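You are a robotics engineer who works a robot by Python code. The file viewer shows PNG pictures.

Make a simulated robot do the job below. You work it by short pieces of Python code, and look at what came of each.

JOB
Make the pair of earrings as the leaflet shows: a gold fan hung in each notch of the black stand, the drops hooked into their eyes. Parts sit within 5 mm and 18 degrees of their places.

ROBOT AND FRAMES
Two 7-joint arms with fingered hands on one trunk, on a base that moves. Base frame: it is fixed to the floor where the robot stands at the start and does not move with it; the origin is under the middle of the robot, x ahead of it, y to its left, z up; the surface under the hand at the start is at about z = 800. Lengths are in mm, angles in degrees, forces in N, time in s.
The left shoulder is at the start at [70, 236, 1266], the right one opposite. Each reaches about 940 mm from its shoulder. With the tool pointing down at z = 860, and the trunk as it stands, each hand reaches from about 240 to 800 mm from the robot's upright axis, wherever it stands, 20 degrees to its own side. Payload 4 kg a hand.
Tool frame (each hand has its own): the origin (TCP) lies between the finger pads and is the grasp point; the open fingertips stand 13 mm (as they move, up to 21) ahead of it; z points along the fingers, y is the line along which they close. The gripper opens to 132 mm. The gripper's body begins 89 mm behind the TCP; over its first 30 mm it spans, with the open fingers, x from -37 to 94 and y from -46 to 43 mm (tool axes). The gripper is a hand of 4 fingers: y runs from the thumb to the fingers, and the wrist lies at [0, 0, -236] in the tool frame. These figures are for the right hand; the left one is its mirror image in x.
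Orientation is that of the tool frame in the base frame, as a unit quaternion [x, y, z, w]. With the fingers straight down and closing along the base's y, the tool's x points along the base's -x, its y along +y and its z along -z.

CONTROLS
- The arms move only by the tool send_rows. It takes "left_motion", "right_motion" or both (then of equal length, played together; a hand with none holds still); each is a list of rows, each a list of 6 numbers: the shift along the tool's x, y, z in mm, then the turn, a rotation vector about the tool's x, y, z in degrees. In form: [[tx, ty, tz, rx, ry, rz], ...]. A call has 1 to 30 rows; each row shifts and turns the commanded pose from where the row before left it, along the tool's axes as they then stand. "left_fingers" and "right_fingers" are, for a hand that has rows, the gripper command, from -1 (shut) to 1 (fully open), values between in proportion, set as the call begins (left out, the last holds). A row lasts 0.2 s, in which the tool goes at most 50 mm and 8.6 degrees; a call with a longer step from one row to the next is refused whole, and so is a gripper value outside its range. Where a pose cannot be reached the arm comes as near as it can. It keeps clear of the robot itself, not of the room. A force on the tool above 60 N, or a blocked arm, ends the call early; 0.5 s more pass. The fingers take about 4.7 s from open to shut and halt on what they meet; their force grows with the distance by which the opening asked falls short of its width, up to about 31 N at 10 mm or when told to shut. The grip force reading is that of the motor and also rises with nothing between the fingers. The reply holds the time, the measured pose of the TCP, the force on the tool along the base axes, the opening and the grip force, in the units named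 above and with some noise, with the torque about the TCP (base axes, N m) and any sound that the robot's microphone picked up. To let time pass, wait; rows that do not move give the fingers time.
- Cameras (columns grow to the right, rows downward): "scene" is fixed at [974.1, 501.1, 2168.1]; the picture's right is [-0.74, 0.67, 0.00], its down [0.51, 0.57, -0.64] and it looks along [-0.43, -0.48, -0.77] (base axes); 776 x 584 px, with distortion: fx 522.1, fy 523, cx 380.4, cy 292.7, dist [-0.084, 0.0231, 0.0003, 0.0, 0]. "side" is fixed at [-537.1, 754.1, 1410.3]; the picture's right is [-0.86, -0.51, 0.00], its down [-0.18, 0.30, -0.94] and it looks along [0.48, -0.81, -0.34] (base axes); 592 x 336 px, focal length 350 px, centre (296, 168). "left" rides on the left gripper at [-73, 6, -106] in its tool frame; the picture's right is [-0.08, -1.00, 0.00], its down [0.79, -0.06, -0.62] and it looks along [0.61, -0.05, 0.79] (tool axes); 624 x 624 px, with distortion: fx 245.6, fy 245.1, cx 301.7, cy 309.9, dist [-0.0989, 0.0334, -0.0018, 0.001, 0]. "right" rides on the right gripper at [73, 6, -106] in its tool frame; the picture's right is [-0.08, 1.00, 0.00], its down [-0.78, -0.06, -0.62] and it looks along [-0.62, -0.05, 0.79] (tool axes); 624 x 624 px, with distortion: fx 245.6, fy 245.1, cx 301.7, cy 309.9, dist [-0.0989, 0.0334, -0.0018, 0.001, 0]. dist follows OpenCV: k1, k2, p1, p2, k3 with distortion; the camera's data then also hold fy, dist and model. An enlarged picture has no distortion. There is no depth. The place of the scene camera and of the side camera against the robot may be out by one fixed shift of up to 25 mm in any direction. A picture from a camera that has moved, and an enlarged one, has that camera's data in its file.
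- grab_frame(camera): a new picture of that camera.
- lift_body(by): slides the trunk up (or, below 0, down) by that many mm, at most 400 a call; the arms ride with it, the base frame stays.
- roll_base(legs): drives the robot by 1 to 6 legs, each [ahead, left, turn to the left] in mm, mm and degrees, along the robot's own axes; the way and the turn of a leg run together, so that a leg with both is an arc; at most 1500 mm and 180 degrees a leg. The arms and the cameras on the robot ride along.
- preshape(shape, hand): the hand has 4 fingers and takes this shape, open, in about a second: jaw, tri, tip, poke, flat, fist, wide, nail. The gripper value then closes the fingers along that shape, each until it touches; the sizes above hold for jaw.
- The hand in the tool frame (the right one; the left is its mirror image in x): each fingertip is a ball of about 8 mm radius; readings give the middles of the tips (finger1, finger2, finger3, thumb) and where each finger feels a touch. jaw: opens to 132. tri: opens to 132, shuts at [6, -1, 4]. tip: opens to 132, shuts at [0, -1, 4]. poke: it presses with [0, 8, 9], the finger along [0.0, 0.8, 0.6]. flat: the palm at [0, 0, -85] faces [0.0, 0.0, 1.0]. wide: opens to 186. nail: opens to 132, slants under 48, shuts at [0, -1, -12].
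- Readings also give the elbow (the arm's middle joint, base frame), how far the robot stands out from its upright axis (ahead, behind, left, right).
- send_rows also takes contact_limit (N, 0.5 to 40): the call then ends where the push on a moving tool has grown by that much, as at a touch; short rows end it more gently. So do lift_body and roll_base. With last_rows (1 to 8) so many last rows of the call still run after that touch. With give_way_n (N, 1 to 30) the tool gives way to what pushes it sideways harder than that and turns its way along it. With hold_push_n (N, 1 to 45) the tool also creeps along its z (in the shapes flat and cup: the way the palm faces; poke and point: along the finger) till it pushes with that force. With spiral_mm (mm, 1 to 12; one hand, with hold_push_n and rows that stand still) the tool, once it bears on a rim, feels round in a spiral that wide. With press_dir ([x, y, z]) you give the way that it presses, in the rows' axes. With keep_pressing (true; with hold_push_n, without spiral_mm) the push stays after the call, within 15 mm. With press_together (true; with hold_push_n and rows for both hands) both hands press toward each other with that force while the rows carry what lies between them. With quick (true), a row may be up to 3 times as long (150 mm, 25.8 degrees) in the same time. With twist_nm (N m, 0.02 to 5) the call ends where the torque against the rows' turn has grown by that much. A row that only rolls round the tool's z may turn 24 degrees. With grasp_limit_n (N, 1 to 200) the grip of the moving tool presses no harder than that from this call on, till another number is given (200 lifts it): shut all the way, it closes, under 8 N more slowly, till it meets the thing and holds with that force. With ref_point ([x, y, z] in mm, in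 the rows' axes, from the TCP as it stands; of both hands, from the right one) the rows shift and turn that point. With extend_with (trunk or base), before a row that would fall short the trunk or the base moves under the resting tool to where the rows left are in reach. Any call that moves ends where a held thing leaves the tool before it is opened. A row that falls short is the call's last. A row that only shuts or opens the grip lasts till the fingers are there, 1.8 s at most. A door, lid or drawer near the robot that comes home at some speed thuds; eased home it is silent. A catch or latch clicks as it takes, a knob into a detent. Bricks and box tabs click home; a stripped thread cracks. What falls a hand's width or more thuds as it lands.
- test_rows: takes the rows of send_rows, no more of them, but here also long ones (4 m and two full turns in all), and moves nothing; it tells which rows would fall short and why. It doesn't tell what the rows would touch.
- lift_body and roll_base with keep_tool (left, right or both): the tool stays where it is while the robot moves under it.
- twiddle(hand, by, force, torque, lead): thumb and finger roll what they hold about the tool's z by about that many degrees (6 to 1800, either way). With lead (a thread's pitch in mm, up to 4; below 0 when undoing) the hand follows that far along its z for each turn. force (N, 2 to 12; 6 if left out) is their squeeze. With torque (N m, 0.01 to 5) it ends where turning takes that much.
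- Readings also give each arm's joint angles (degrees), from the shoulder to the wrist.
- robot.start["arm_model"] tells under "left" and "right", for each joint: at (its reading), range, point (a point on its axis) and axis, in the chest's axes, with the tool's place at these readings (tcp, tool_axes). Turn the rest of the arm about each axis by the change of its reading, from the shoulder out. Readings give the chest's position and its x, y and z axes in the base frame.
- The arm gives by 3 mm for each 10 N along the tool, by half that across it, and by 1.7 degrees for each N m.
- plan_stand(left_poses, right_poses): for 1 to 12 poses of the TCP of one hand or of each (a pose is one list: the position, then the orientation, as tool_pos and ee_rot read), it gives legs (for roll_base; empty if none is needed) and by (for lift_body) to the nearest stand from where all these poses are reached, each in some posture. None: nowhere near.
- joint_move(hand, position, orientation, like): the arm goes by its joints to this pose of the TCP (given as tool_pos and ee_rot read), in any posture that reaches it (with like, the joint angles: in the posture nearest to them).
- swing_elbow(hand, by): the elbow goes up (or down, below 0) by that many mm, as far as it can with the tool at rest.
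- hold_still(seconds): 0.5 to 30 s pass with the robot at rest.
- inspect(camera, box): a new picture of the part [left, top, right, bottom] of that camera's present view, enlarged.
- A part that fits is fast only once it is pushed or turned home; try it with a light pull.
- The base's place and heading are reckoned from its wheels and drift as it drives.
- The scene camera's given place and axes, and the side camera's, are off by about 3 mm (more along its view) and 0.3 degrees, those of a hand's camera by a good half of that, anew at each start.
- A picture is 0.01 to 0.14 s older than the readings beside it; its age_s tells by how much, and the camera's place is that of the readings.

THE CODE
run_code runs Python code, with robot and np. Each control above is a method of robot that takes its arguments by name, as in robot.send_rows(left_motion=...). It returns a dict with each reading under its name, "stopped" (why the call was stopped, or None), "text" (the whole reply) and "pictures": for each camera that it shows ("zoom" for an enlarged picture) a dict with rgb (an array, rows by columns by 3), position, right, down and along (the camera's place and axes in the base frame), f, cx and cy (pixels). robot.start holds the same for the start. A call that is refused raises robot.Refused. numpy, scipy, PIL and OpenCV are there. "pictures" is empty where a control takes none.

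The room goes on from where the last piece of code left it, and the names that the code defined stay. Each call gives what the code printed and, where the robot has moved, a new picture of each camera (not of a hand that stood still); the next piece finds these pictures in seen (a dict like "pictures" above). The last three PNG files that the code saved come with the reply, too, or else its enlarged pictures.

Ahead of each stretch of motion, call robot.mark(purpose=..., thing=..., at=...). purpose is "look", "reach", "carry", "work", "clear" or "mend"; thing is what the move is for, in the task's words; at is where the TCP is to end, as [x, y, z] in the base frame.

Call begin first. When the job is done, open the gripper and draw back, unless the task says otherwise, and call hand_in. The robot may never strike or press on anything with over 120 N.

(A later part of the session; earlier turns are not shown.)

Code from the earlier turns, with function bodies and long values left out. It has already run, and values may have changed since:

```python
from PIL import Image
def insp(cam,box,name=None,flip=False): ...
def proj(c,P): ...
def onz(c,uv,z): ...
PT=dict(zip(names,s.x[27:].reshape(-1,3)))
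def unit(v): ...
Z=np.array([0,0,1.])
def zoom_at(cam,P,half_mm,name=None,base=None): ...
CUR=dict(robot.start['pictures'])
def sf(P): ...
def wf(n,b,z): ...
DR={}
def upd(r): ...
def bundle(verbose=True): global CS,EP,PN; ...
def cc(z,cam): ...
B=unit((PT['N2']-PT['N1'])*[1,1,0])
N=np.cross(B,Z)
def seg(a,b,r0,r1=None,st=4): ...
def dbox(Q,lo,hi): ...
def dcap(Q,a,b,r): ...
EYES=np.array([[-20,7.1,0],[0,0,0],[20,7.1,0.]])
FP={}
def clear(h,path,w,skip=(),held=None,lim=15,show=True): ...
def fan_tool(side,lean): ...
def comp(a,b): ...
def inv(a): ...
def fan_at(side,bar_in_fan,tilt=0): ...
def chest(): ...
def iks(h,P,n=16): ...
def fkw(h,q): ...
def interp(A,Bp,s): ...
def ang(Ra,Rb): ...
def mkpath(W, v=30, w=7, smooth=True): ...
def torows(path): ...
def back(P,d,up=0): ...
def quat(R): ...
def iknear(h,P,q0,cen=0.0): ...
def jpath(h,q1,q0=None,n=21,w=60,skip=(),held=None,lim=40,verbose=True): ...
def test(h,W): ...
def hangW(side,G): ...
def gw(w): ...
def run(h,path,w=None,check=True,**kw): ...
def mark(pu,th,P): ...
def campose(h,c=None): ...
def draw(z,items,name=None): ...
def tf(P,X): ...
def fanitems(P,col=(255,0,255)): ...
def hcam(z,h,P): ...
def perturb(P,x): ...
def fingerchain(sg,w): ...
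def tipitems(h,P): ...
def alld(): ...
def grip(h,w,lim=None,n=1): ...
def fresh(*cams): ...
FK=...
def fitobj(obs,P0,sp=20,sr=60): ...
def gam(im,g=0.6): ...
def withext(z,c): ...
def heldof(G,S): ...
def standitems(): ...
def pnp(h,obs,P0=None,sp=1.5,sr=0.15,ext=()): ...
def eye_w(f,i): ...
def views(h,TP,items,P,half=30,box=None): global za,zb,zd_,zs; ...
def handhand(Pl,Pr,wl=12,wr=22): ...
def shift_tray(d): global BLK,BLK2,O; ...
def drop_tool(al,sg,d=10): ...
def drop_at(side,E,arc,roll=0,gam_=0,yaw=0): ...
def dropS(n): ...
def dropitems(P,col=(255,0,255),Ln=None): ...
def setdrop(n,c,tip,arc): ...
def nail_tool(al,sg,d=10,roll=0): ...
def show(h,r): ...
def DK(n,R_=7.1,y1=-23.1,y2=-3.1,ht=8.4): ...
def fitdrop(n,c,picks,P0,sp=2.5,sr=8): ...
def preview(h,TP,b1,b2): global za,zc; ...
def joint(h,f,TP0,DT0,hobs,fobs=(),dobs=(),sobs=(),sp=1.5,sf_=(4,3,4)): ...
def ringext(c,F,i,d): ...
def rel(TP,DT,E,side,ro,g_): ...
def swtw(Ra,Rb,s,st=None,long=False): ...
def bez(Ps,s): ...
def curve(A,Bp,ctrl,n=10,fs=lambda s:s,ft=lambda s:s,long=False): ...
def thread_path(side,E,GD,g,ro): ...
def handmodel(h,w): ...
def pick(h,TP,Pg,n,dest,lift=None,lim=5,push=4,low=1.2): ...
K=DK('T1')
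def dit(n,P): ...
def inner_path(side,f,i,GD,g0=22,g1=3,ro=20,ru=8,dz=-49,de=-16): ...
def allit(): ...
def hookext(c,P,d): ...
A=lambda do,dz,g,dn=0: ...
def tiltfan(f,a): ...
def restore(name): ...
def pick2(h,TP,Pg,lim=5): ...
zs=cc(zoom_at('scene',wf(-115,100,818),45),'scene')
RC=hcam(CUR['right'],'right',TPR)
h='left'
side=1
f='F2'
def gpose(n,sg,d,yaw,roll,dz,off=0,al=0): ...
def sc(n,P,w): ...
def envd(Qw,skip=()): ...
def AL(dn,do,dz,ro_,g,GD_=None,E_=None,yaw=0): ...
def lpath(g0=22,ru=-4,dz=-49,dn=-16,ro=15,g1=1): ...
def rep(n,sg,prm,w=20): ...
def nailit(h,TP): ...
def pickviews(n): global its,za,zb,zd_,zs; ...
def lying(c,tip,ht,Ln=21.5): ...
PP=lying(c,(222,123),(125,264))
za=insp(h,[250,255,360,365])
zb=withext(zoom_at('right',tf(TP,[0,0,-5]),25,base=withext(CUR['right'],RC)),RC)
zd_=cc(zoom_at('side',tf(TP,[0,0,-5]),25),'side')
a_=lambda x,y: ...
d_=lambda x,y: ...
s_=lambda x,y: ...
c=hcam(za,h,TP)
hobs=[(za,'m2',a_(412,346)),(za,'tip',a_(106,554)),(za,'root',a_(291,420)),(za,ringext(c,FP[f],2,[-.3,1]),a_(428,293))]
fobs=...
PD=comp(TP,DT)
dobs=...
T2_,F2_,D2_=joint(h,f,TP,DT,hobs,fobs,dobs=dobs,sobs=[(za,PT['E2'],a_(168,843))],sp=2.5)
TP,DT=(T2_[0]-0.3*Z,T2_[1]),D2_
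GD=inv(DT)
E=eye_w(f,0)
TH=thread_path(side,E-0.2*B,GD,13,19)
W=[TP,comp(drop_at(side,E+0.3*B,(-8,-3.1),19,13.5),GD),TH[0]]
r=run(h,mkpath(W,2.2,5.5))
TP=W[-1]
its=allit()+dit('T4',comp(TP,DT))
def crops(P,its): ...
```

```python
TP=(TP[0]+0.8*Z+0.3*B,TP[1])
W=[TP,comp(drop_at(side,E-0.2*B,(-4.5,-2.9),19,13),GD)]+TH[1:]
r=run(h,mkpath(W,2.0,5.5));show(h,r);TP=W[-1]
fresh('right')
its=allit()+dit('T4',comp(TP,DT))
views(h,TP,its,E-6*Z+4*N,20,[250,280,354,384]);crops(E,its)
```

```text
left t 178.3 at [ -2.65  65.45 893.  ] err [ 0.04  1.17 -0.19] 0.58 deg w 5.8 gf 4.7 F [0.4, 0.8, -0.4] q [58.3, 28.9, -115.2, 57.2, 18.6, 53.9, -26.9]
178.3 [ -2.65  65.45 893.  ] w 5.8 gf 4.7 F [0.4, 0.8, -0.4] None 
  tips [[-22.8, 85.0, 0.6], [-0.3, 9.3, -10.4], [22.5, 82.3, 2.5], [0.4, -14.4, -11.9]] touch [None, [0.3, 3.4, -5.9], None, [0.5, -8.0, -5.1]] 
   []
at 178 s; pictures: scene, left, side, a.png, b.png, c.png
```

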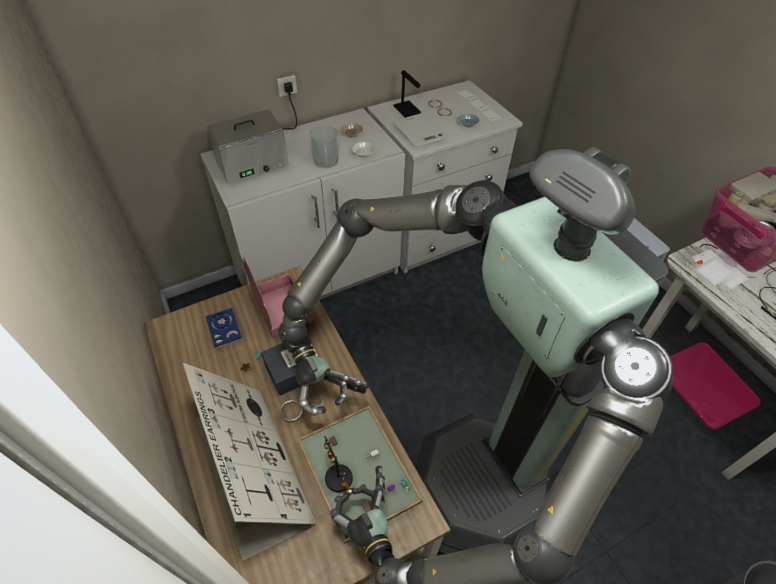

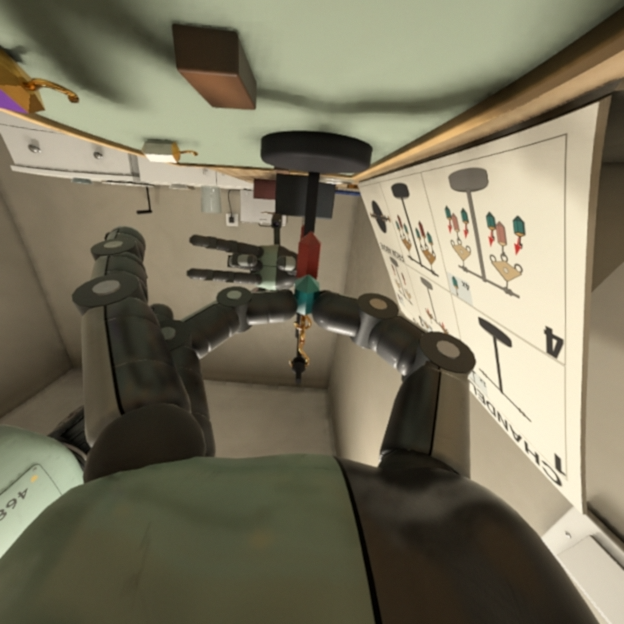

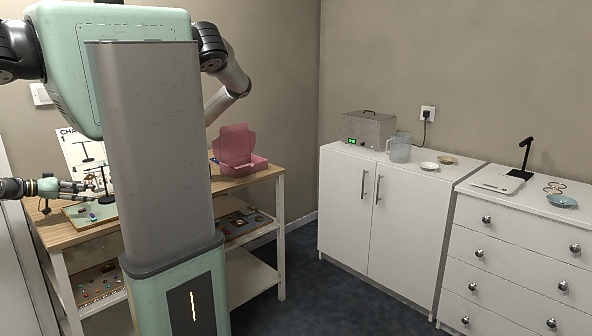

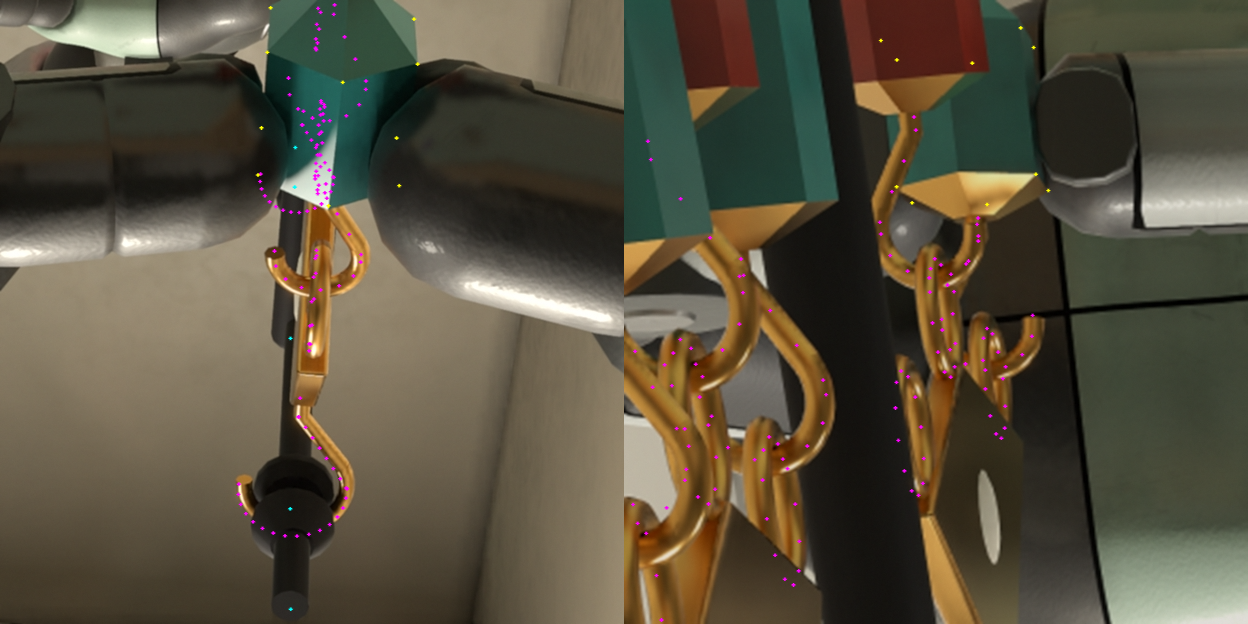

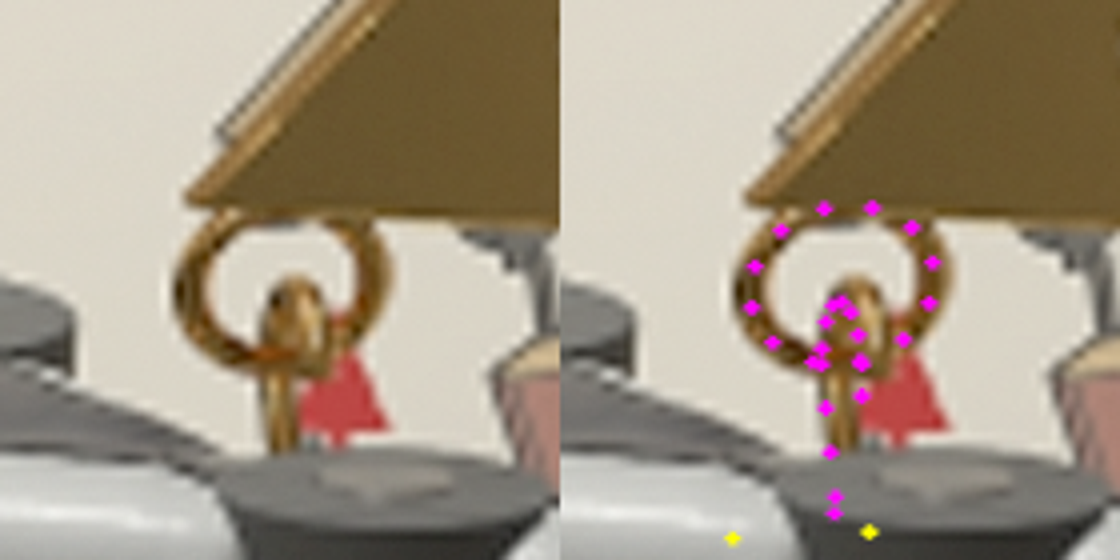

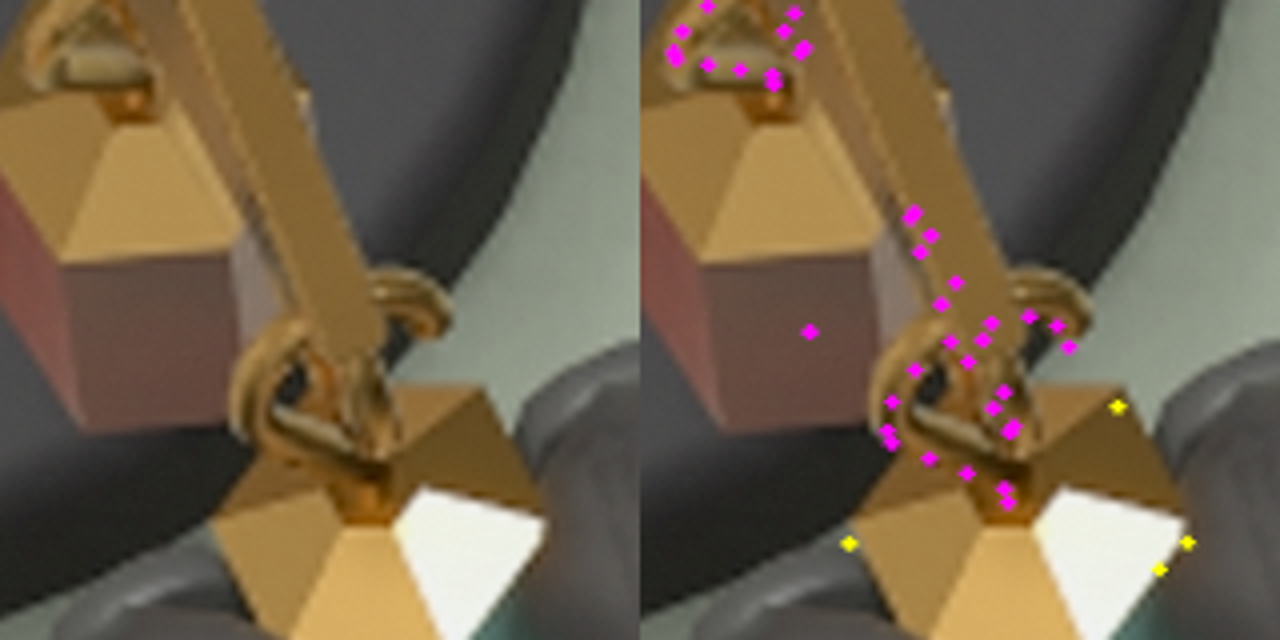

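```python
TP=(TP[0]-0.8*B,TP[1])
P1=(TP[0]-2.4*Z-0.8*B,TP[1]);P2=(P1[0]+24*B+7*Z,TP[1])
r=run(h,[TP,interp(TP,P1,.5),P1]);show(h,r)
mark('clear','teal drop',P2)
r=grip(h,26,n=4);TP=P1
tiltfan('F2',-5.8);DR['R2']=drop_at(1,eye_w('F2',1),(0,-7));DR['T4']=drop_at(1,eye_w('F2',0),(0,-7))
Pg,G=gpose('T3',-1,9.5,25,3,3.8);Ph=(Pg[0]+18*Z,Pg[1])
C=curve(P2,Ph,[wf(-10,130,915),wf(-125,115,895)],n=7)
clear(h,mkpath([P1]+C,4,2),26,lim=20);print(test(h,[P1]+C+[Pg]))
fresh('left');its=allit();views(h,TP,its,eye_w('F2',1),30,[215,215,385,385])
```

```text
left t 179.0 at [ -3.45  62.64 889.2 ] err [-0.76 -0.03 -1.59] 0.51 deg w 5.8 gf 5.0 F [-0.2, 0.7, -0.1] q [57.8, 28.3, -114.9, 56.2, 18.6, 54.2, -26.9]
179.0 [ -3.45  62.64 889.2 ] w 5.8 gf 5.0 F [-0.2, 0.7, -0.1] None 
  tips [[-22.8, 85.0, 0.6], [-0.3, 9.3, -10.4], [22.5, 82.3, 2.5], [0.4, -14.4, -11.9]] touch [None, [0.1, 3.6, -5.5], None, [0.1, -7.8, -4.9]] 
   []
time: 181.2
left_tool_pos: [727.1, 124.9, 889.2]
left_ee_rot: [-0.472, 0.63, -0.367, -0.496]
left_ft_force: [0.7, 0.8, 0.3]
left_mean force: [-0.07, 0.13, 0.15]
left_torque: [-0.03, -0.02, 0.0]
left_grip_width: 25.3
left_gripper_force: 0.0
left_shape: nail
left_fingertips: [[-23.9, 102.1, -12.0], [-0.1, 21.0, -9.4], [22.8, 101.0, -11.2], [-0.3, -23.4, -12.0]]
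left_joint angles: [57.8, 28.4, -114.9, 56.3, 18.6, 54.2, -26.9]
left_elbow: [609.3, 524.3, 1197.7]
left joints allow a turn about the tool's z of: [200.0, -280.0]
  clear: nail-T4 8.0@0, thumb-T4 9.4@0, finger-T4 10.8@0, nail-T3 12.8@55, nail-P 13.1@55, thumb-P 13.4@55, thumb-T3 15.5@55, finger-T3 16.3@55, nail-F2 17.1@0, thumb-F2 18.2@0, nail-rim 18.6@55, finger-rim 19.0@55, finger-F2 19.4@0
every row is in reach
at 181 s; pictures: scene, left, side, a.png, b.png, c.png
```

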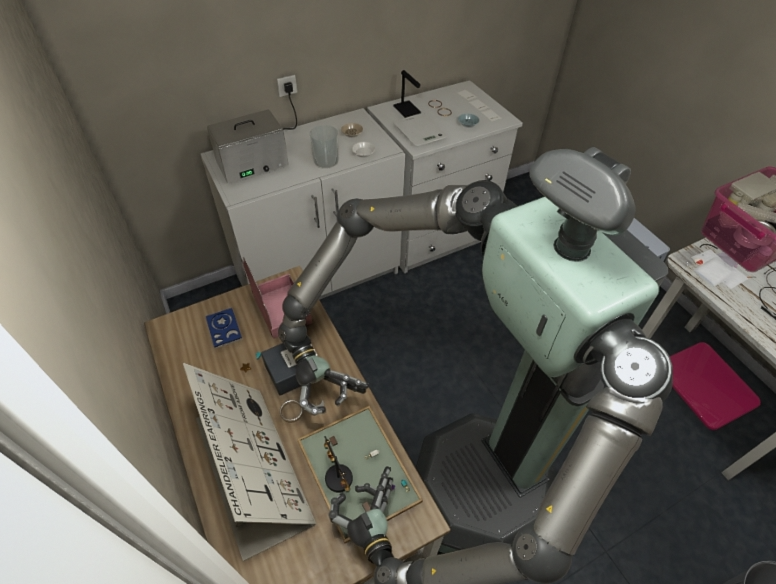

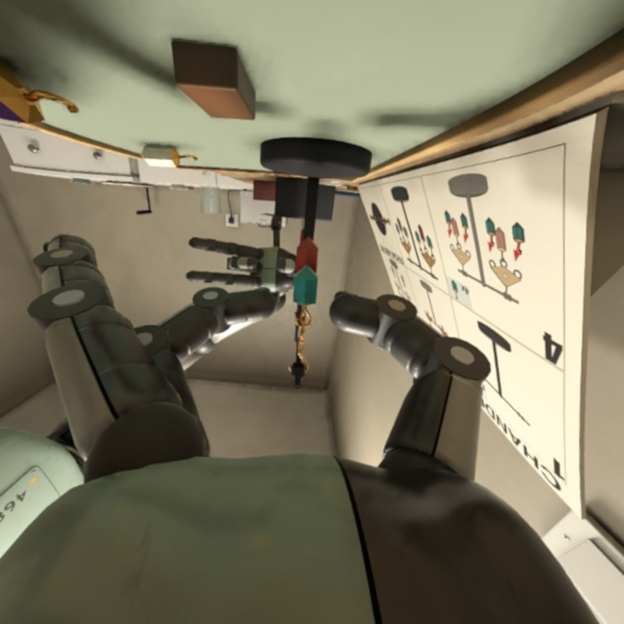

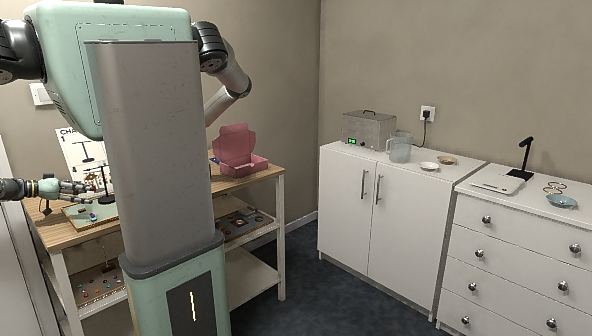

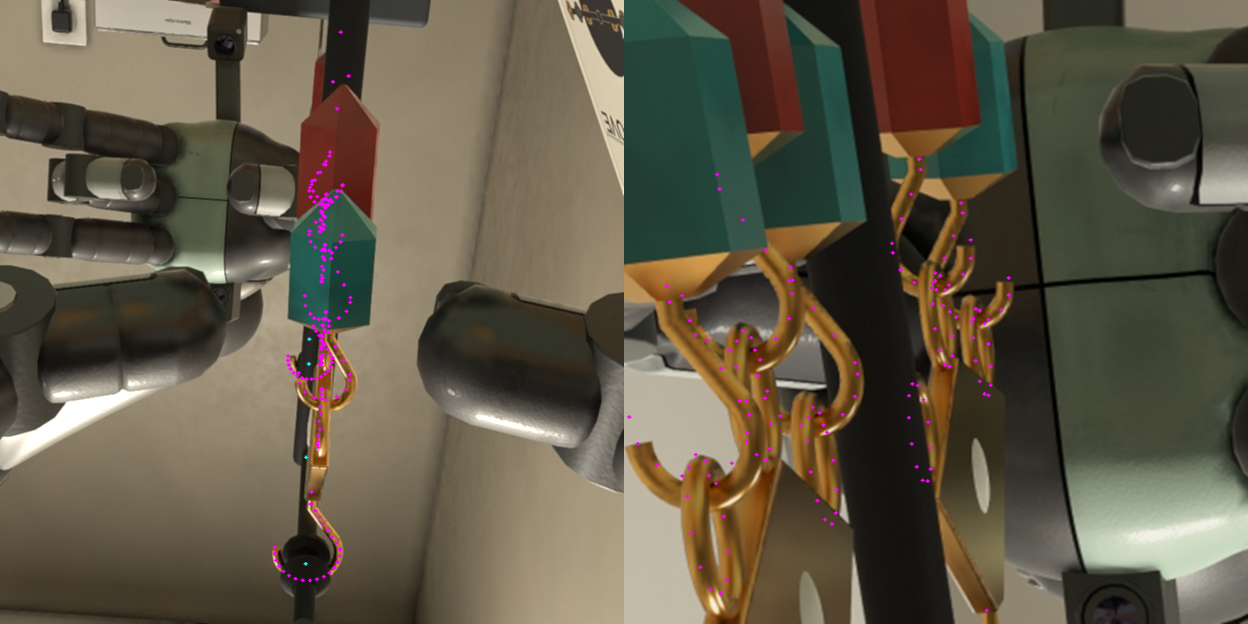

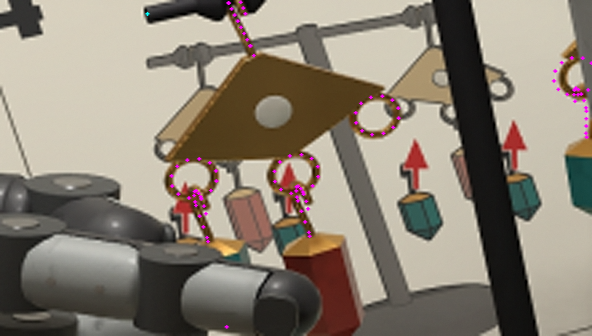

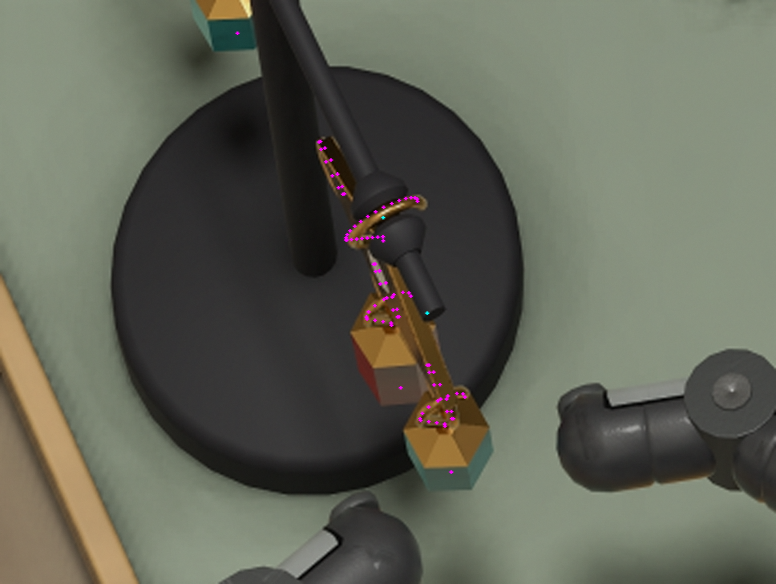

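```python
mark('reach','teal drop',Pg)
pth=mkpath([P1]+C,[10]+[22]*7,7);print(len(pth))
r=run(h,pth,w=21);TP=Ph;show(h,r)
pickviews('T3')
```

```text
16
left t 184.7 at [-143.5    90.51  830.3 ] err [-0.15  1.05 -1.1 ] 0.40 deg w 20.3 gf 0.1 F [-0.1, -0.2, 0.3] q [80.9, 12.7, -124.0, 96.1, -53.8, -10.1, 16.7]
184.7 [-143.5    90.51  830.3 ] w 20.3 gf 0.1 F [-0.1, -0.2, 0.3] None 
  tips [[-23.9, 102.6, -12.2], [-0.5, 17.9, -11.1], [23.8, 103.5, -12.7], [-0.2, -19.6, -12.9]] touch None 
   []
at 185 s; pictures: scene, left, side, a.png, b.png, c.png
```

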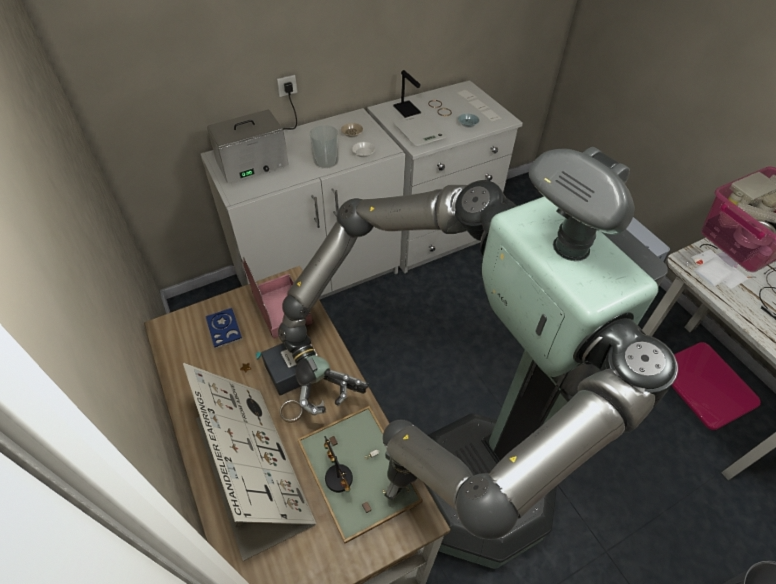

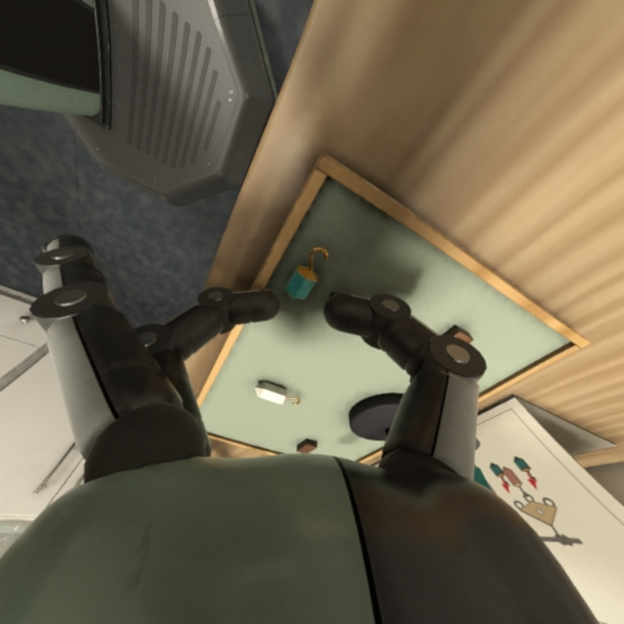

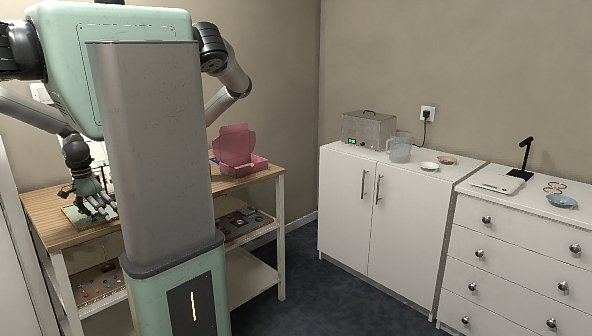

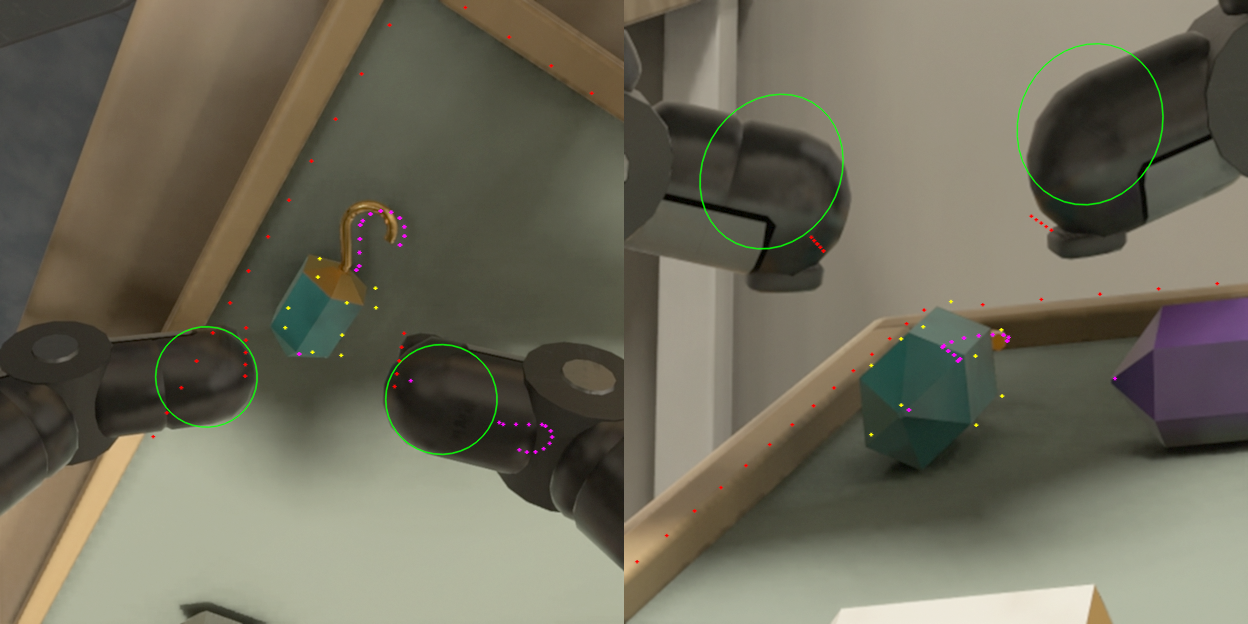

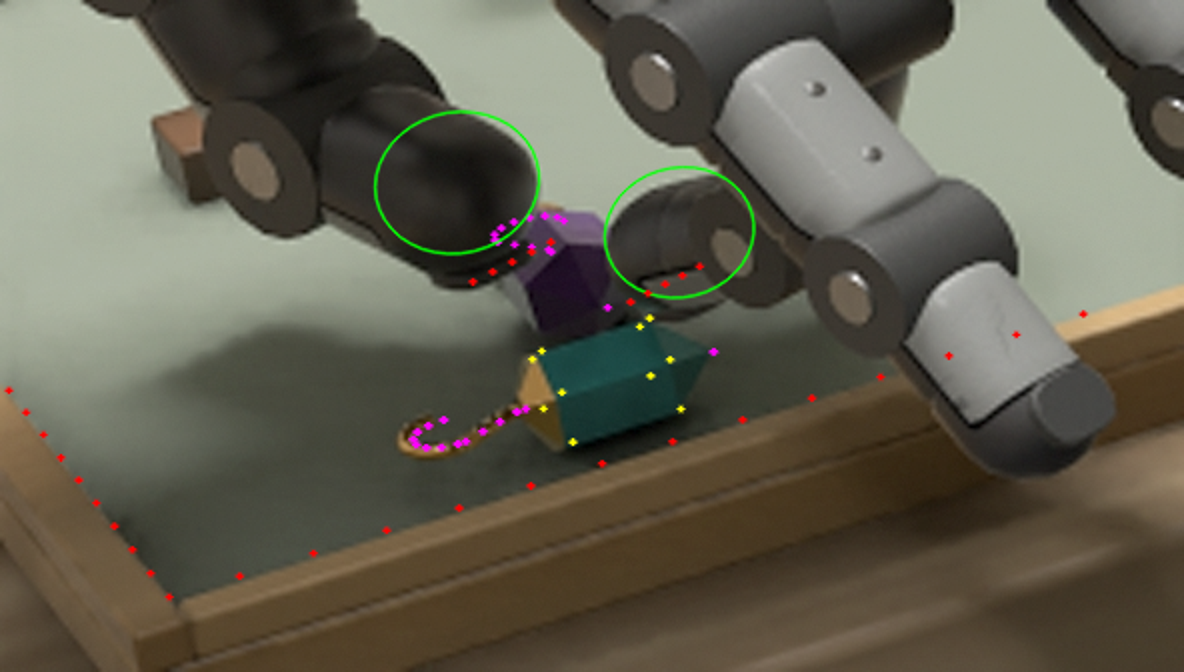

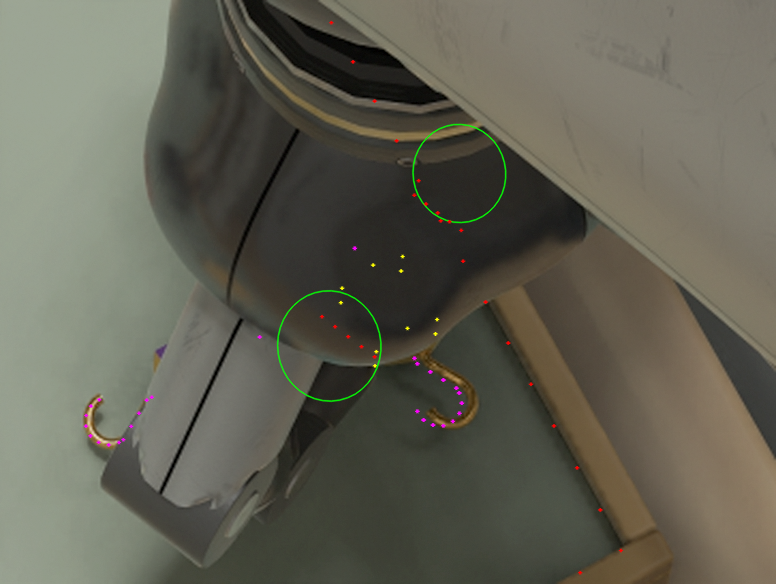

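```python
DR['T3']=(wf(-142.9,100.1,818.6),DR['T3'][1])
z0=TP[0][2]-2.4
TPn=pnp(h,[(za,DR['T3'][0],(346,270)),(za,tf(DR['T3'],K['ht']),(393,241)),(za,tf(DR['T3'],K['ut']),(334,301)),(za,tf(DR['T3'],K['lt']),(304,356))],(TP[0]-2.4*Z,TP[1]),sp=1.5,sr=0.2)
c=hcam(za,h,TPn);rv=unit(DR['T3'][0]-c['position']);TP=(TPn[0]+rv*(z0-TPn[0][2])/rv[2],TPn[1]);print(sf(TP[0]))
c=hcam(za,h,TP);print('rim',[sf(onz(c,uv,816)).round(1) for uv in[(384,0),(212,320),(45,622)]])
for prm in[(9.5,25,3,3.8,0),(9.5,28,3,3.8,0),(9,25,4,3.7,0),(9,25,4,3.7,-.5),(8.5,23,4,3.7,-.5)]:
    Pg,G=rep('T3',-1,prm,20.3)
pickviews('T3')
```

```text
pnp left dNBZ [ 1.29 -0.18 -0.54] [ 0.01 -0.01 -0.04] res [ 0.6 -0.6 -0.6  1.   1.8  0.9 -1.  -1.7] sd [0.29 0.74 1.32]
[-142.21   89.55  829.  ]
rim [array([-159.8,  138.8,  816. ]), array([-158.7,   76.3,  816. ]), array([-157.8,  -38.3,  816. ])]
T3 (9.5, 25, 3, 3.8, 0) rim,P,self,floor [0.8 3.3 2.9 3.4] nail h finger/thumb [4.4 3.3]
T3 (9.5, 28, 3, 3.8, 0) rim,P,self,floor [0.8 4.5 2.6 3.4] nail h finger/thumb [4.4 3.3]
T3 (9, 25, 4, 3.7, 0) rim,P,self,floor [0.8 3.5 2.8 3. ] nail h finger/thumb [4.4 3.1]
T3 (9, 25, 4, 3.7, -0.5) rim,P,self,floor [0.6 3.8 2.5 3. ] nail h finger/thumb [4.4 3.1]
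T3 (8.5, 23, 4, 3.7, -0.5) rim,P,self,floor [0.6 3.3 2.7 3. ] nail h finger/thumb [4.4 3.1]
at 185 s; pictures: a.png, b.png, c.png
```

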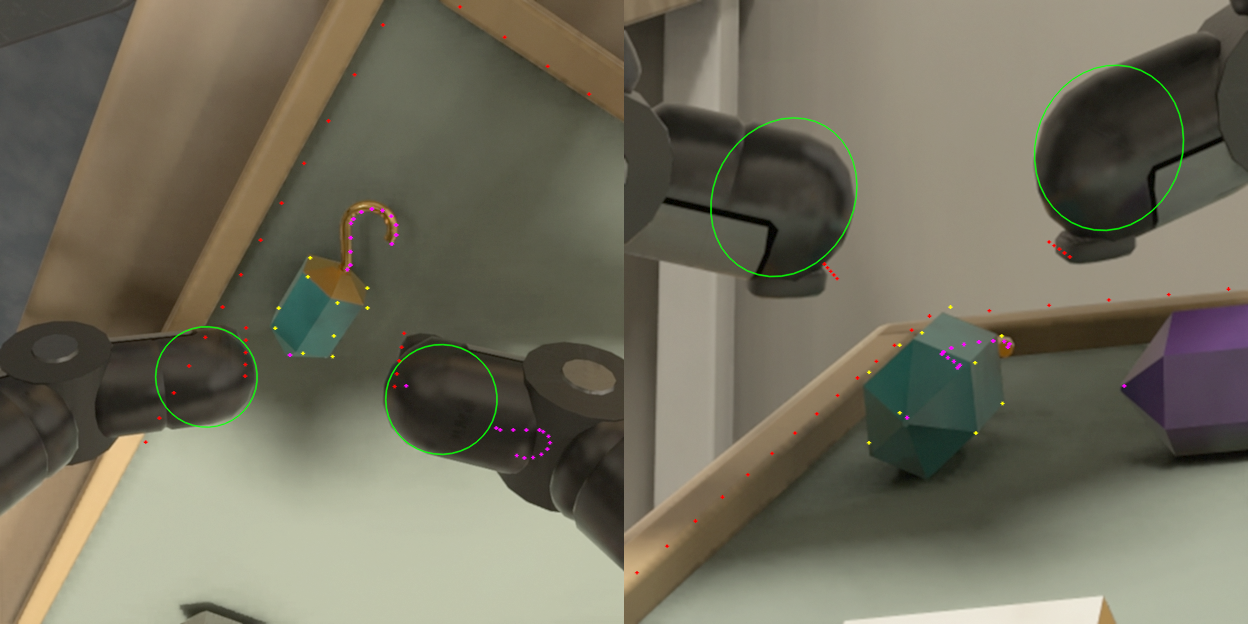

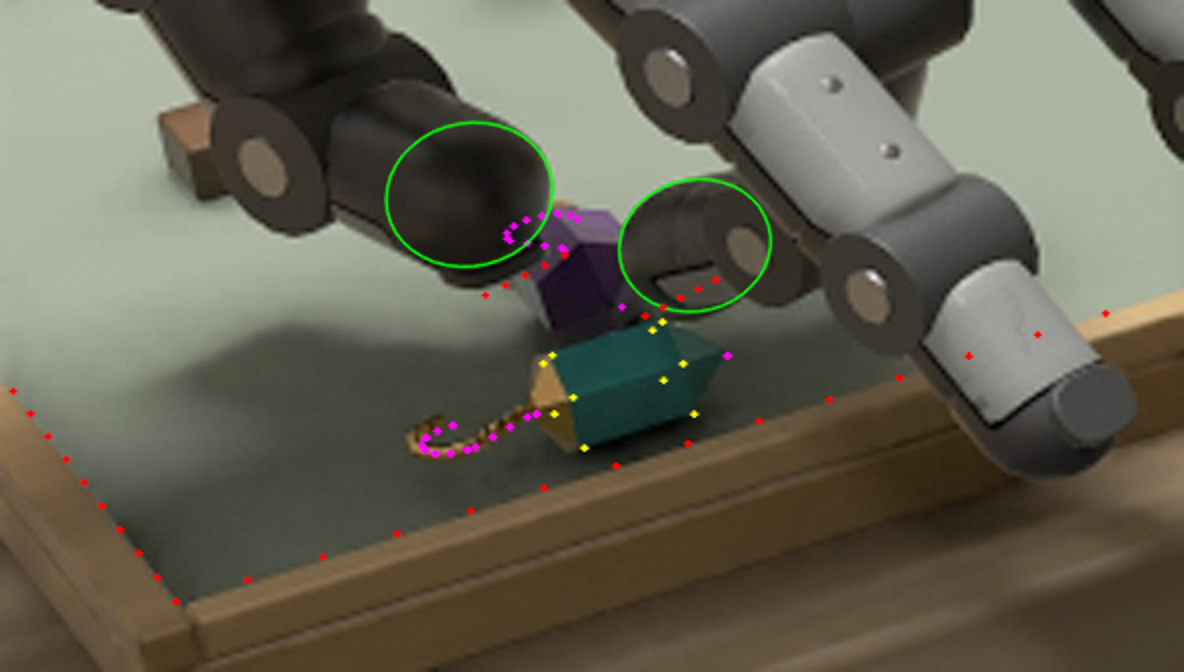

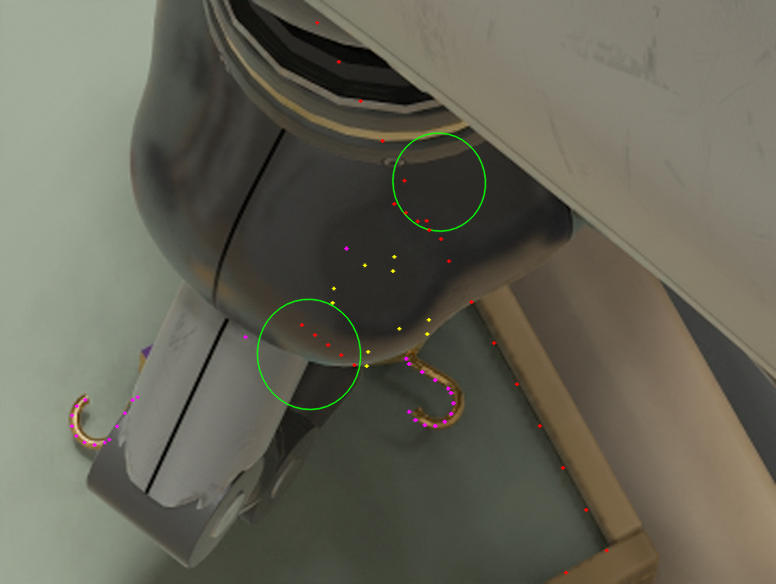

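```python
Pg,G=rep('T3',-1,(9.3,24,3.3,3.9,0),20.3)
P1=(Pg[0]+2.5*Z,Pg[1])
r=run(h,mkpath([TP,(Pg[0]+10*Z,Pg[1]),P1],[5,4],3));show(h,r);TP=P1
pickviews('T3');Image.fromarray(gam(draw(zb,its)[::-1,::-1],0.7)).resize((1248,1248),Image.BICUBIC).save('c.png')
```

```text
T3 (9.3, 24, 3.3, 3.9, 0) rim,P,self,floor [0.9 3.  3.  3.4] nail h finger/thumb [4.5 3.4]
left t 186.0 at [-144.26   90.62  816.7 ] err [0.06 0.45 0.7 ] 0.60 deg w 20.3 gf 0.1 F [0.6, 0.7, 0.4] q [79.6, 12.2, -124.8, 94.5, -52.8, -10.5, 14.8]
186.0 [-144.26   90.62  816.7 ] w 20.3 gf 0.1 F [0.6, 0.7, 0.4] None 
  tips [[-23.9, 102.6, -12.2], [-0.5, 17.9, -11.1], [23.8, 103.5, -12.7], [-0.2, -19.6, -12.9]] touch None 
   []
at 186 s; pictures: scene, left, side, a.png, b.png, c.png
```

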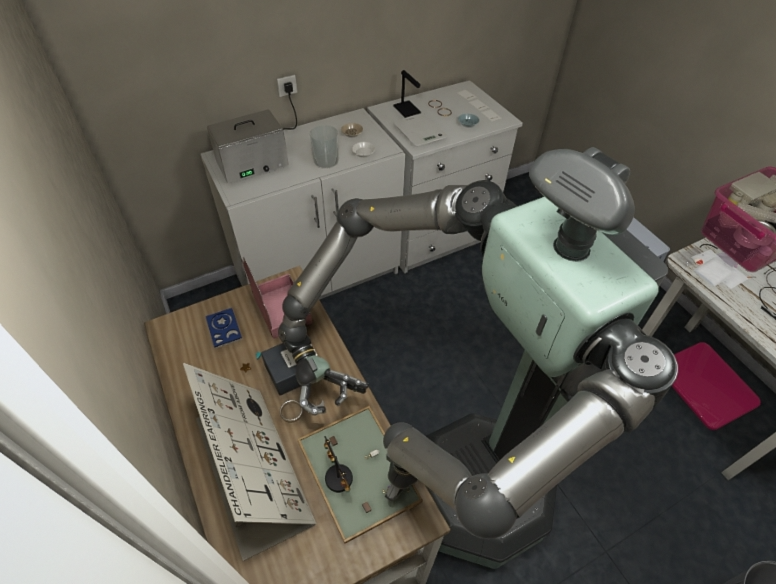

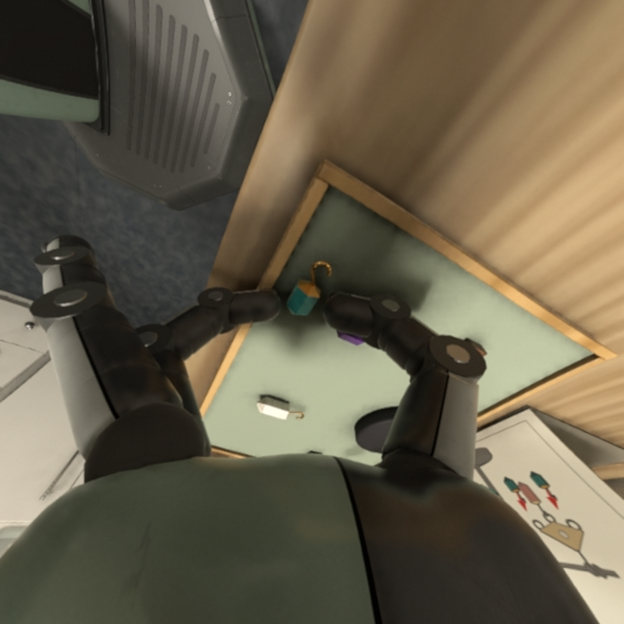

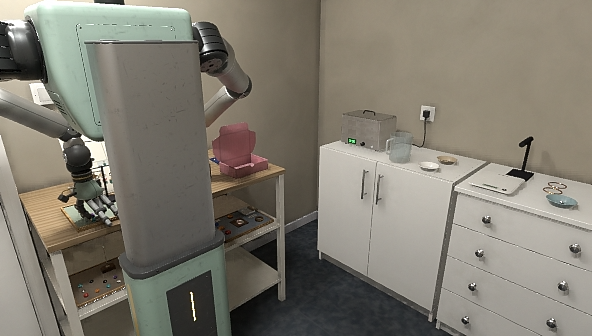

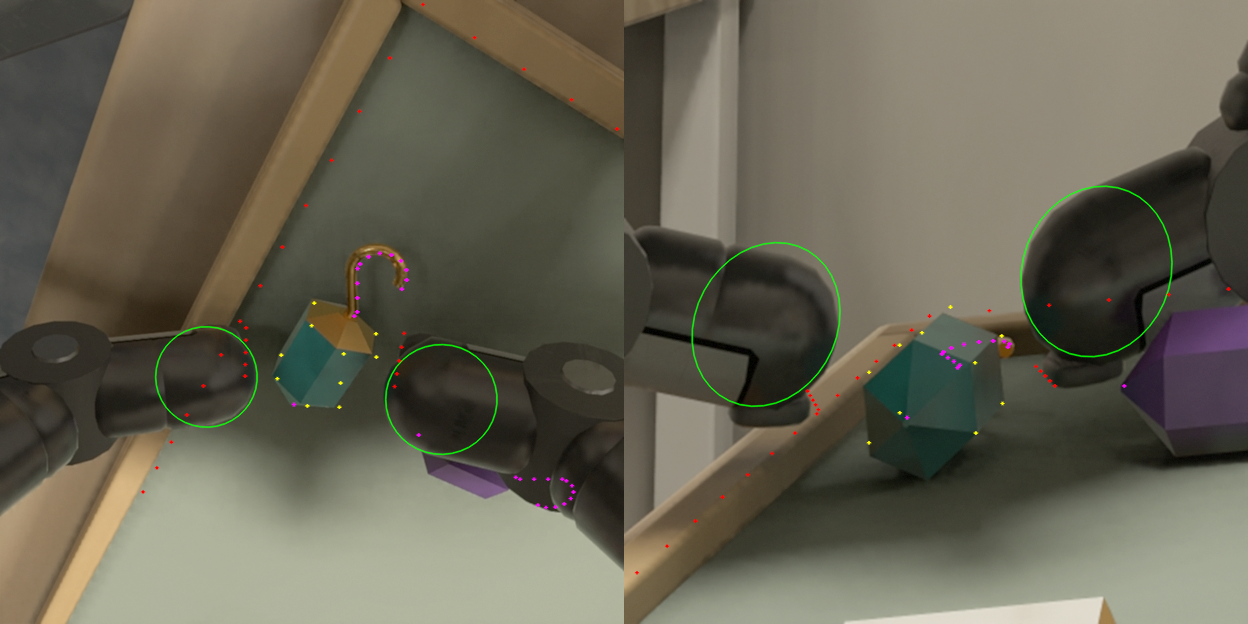

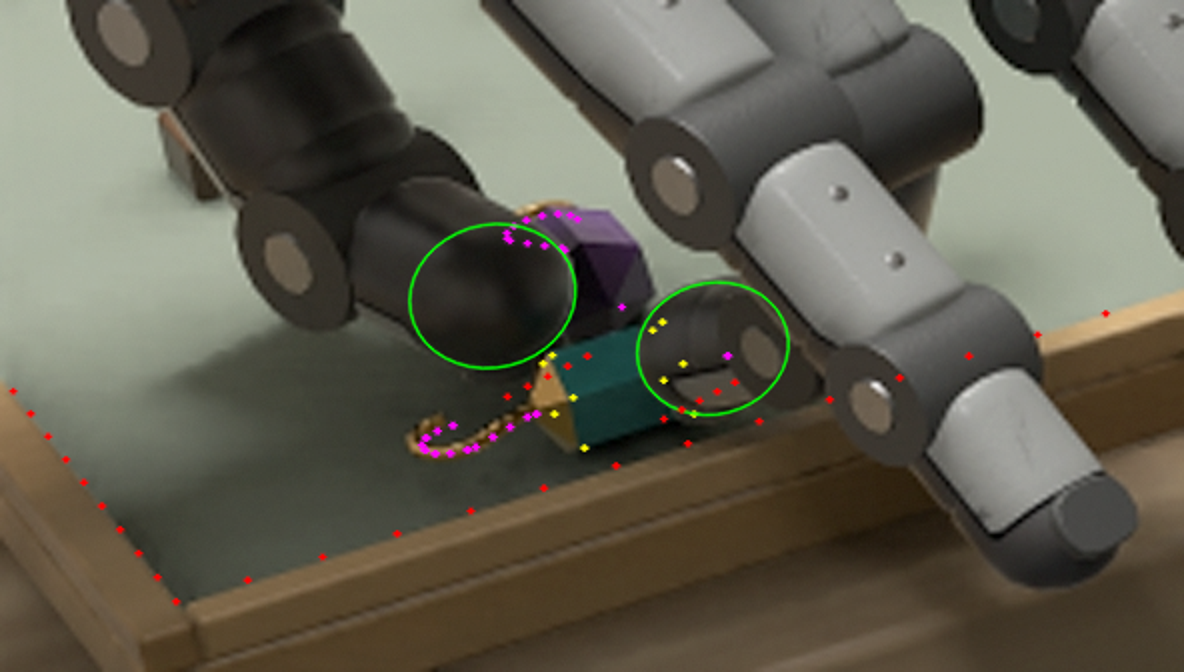

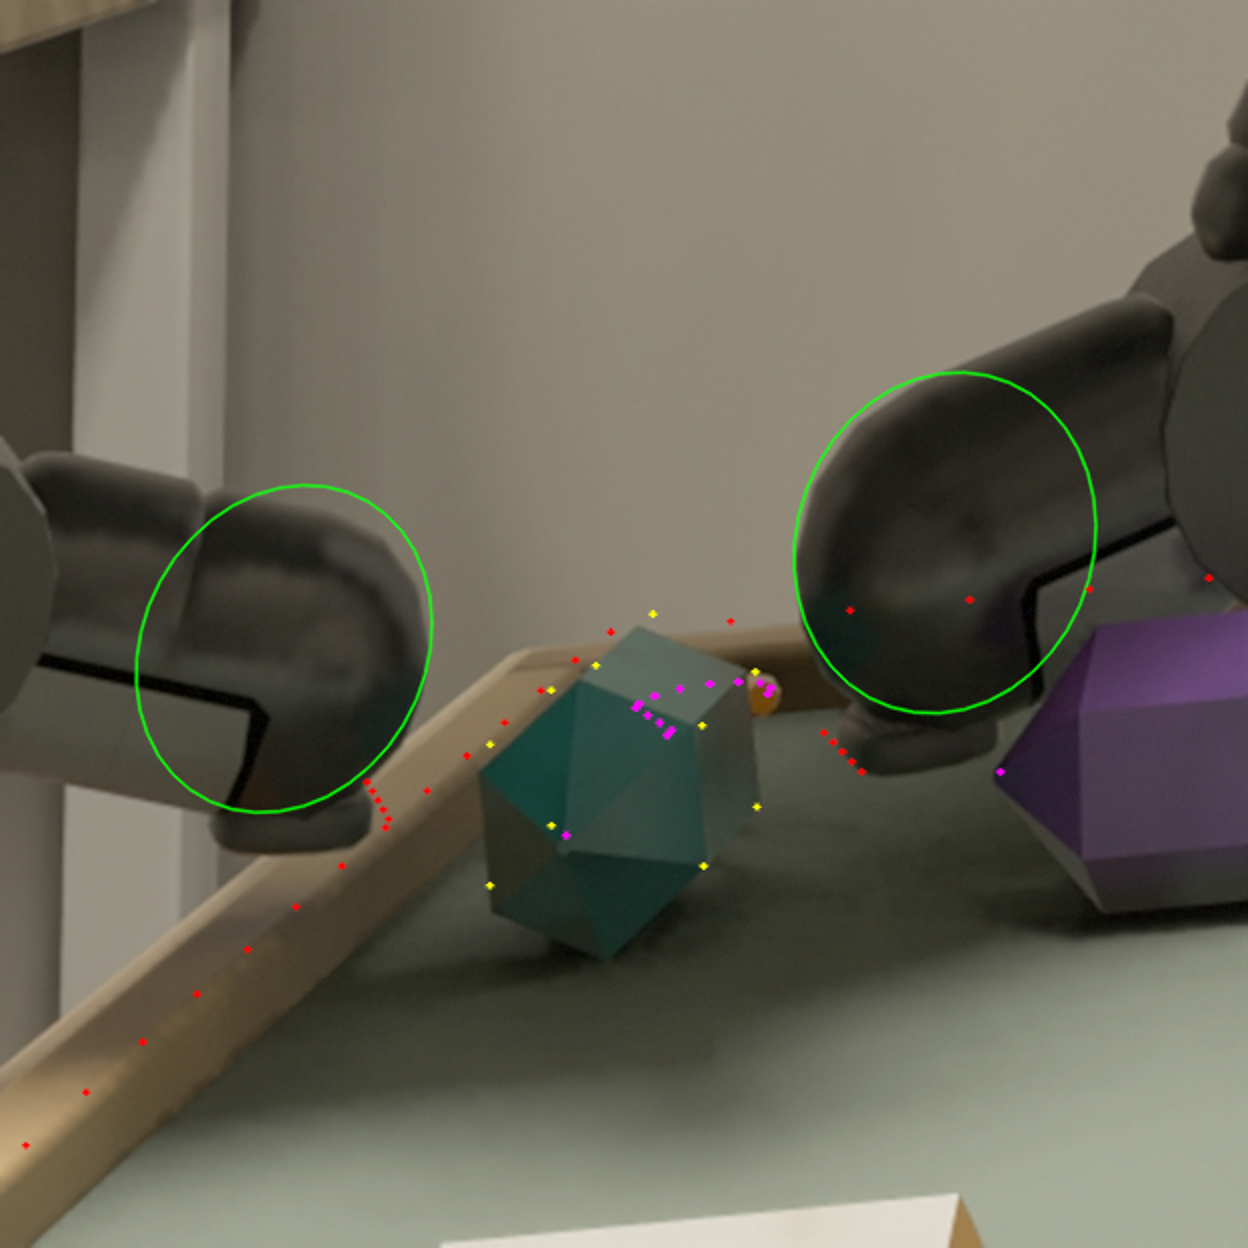

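```python
Pg=(Pg[0]-0.2*Z,Pg[1])
r=run(h,[TP,interp(TP,Pg,.6),Pg]);TP=Pg;print(r.get(h+'_touch'))
if not r['stopped'] and np.linalg.norm(r[h+'_ft_force'])<3:
    r=upd(robot.send_rows(**{h+'_motion':[[0]*6]*2,h+'_fingers':-1},grasp_limit_n=5));show(h,r)
    fresh('left');za0=insp(h,[250,235,360,345])
    if 5<r[h+'_grip_width']<9:
        E=eye_w('F2',2);mark('carry','teal drop',(E-26*Z-6*B,None))
        P2=(Pg[0]+16*Z,Pg[1]);r=run(h,[Pg,(Pg[0]+3*Z,Pg[1]),(Pg[0]+8*Z,Pg[1]),(Pg[0]+13*Z,Pg[1]),P2]);show(h,r);TP=P2
fresh('left','right');za=insp(h,[250,235,360,345]);Image.fromarray(gam(np.hstack([za['rgb'],za0['rgb']]),0.6)).save('a.png')
zb=withext(zoom_at('right',tf(TP,[0,0,0]),30,base=withext(CUR['right'],RC)),RC);Image.fromarray(gam(draw(zb,dropitems(PP,Ln=21.5))[::-1,::-1],0.7)).save('b.png')
zd_=cc(zoom_at('side',tf(TP,[0,0,-5]),25),'side');Image.fromarray(gam(zd_['rgb'][60:280,150:450],0.6)).resize((900,660),Image.BICUBIC).save('c.png')
```

```text
left t 186.7 at [-145.2    91.82  812.6 ] err [-0.88  1.65 -0.7 ] 0.60 deg w 20.3 gf 0.1 F [0.2, -0.6, 0.9] q [79.2, 12.1, -125.0, 94.1, -52.5, -10.6, 14.5]
None
188.4 [-145.05   91.65  812.9 ] w 5.5 gf 4.2 F [-0.2, -0.1, 0.9] [0.07, -0.03, 0.21] 
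  tips [[-23.0, 89.7, -2.5], [0.1, 9.5, -10.6], [22.7, 90.4, -3.3], [0.1, -15.1, -11.3]] touch [None, [0.6, 4.0, -4.5], None, [0.0, -6.7, -5.6]] 
   []
left t 189.6 at [-144.97   92.5   831.  ] err [-0.65  2.33  1.7 ] 0.60 deg w 5.5 gf 4.5 F [-0.2, -0.3, 0.1] q [81.6, 12.4, -125.1, 96.7, -53.1, -9.7, 16.4]
189.6 [-144.97   92.5   831.  ] w 5.5 gf 4.5 F [-0.2, -0.3, 0.1] None 
  tips [[-23.3, 83.2, 1.0], [0.1, 9.5, -10.6], [23.8, 82.8, 0.6], [0.1, -15.1, -11.3]] touch [None, [0.9, 4.3, -5.1], None, [-0.6, -6.9, -4.8]] 
   []
at 190 s; pictures: scene, left, side, a.png, b.png, c.png
```

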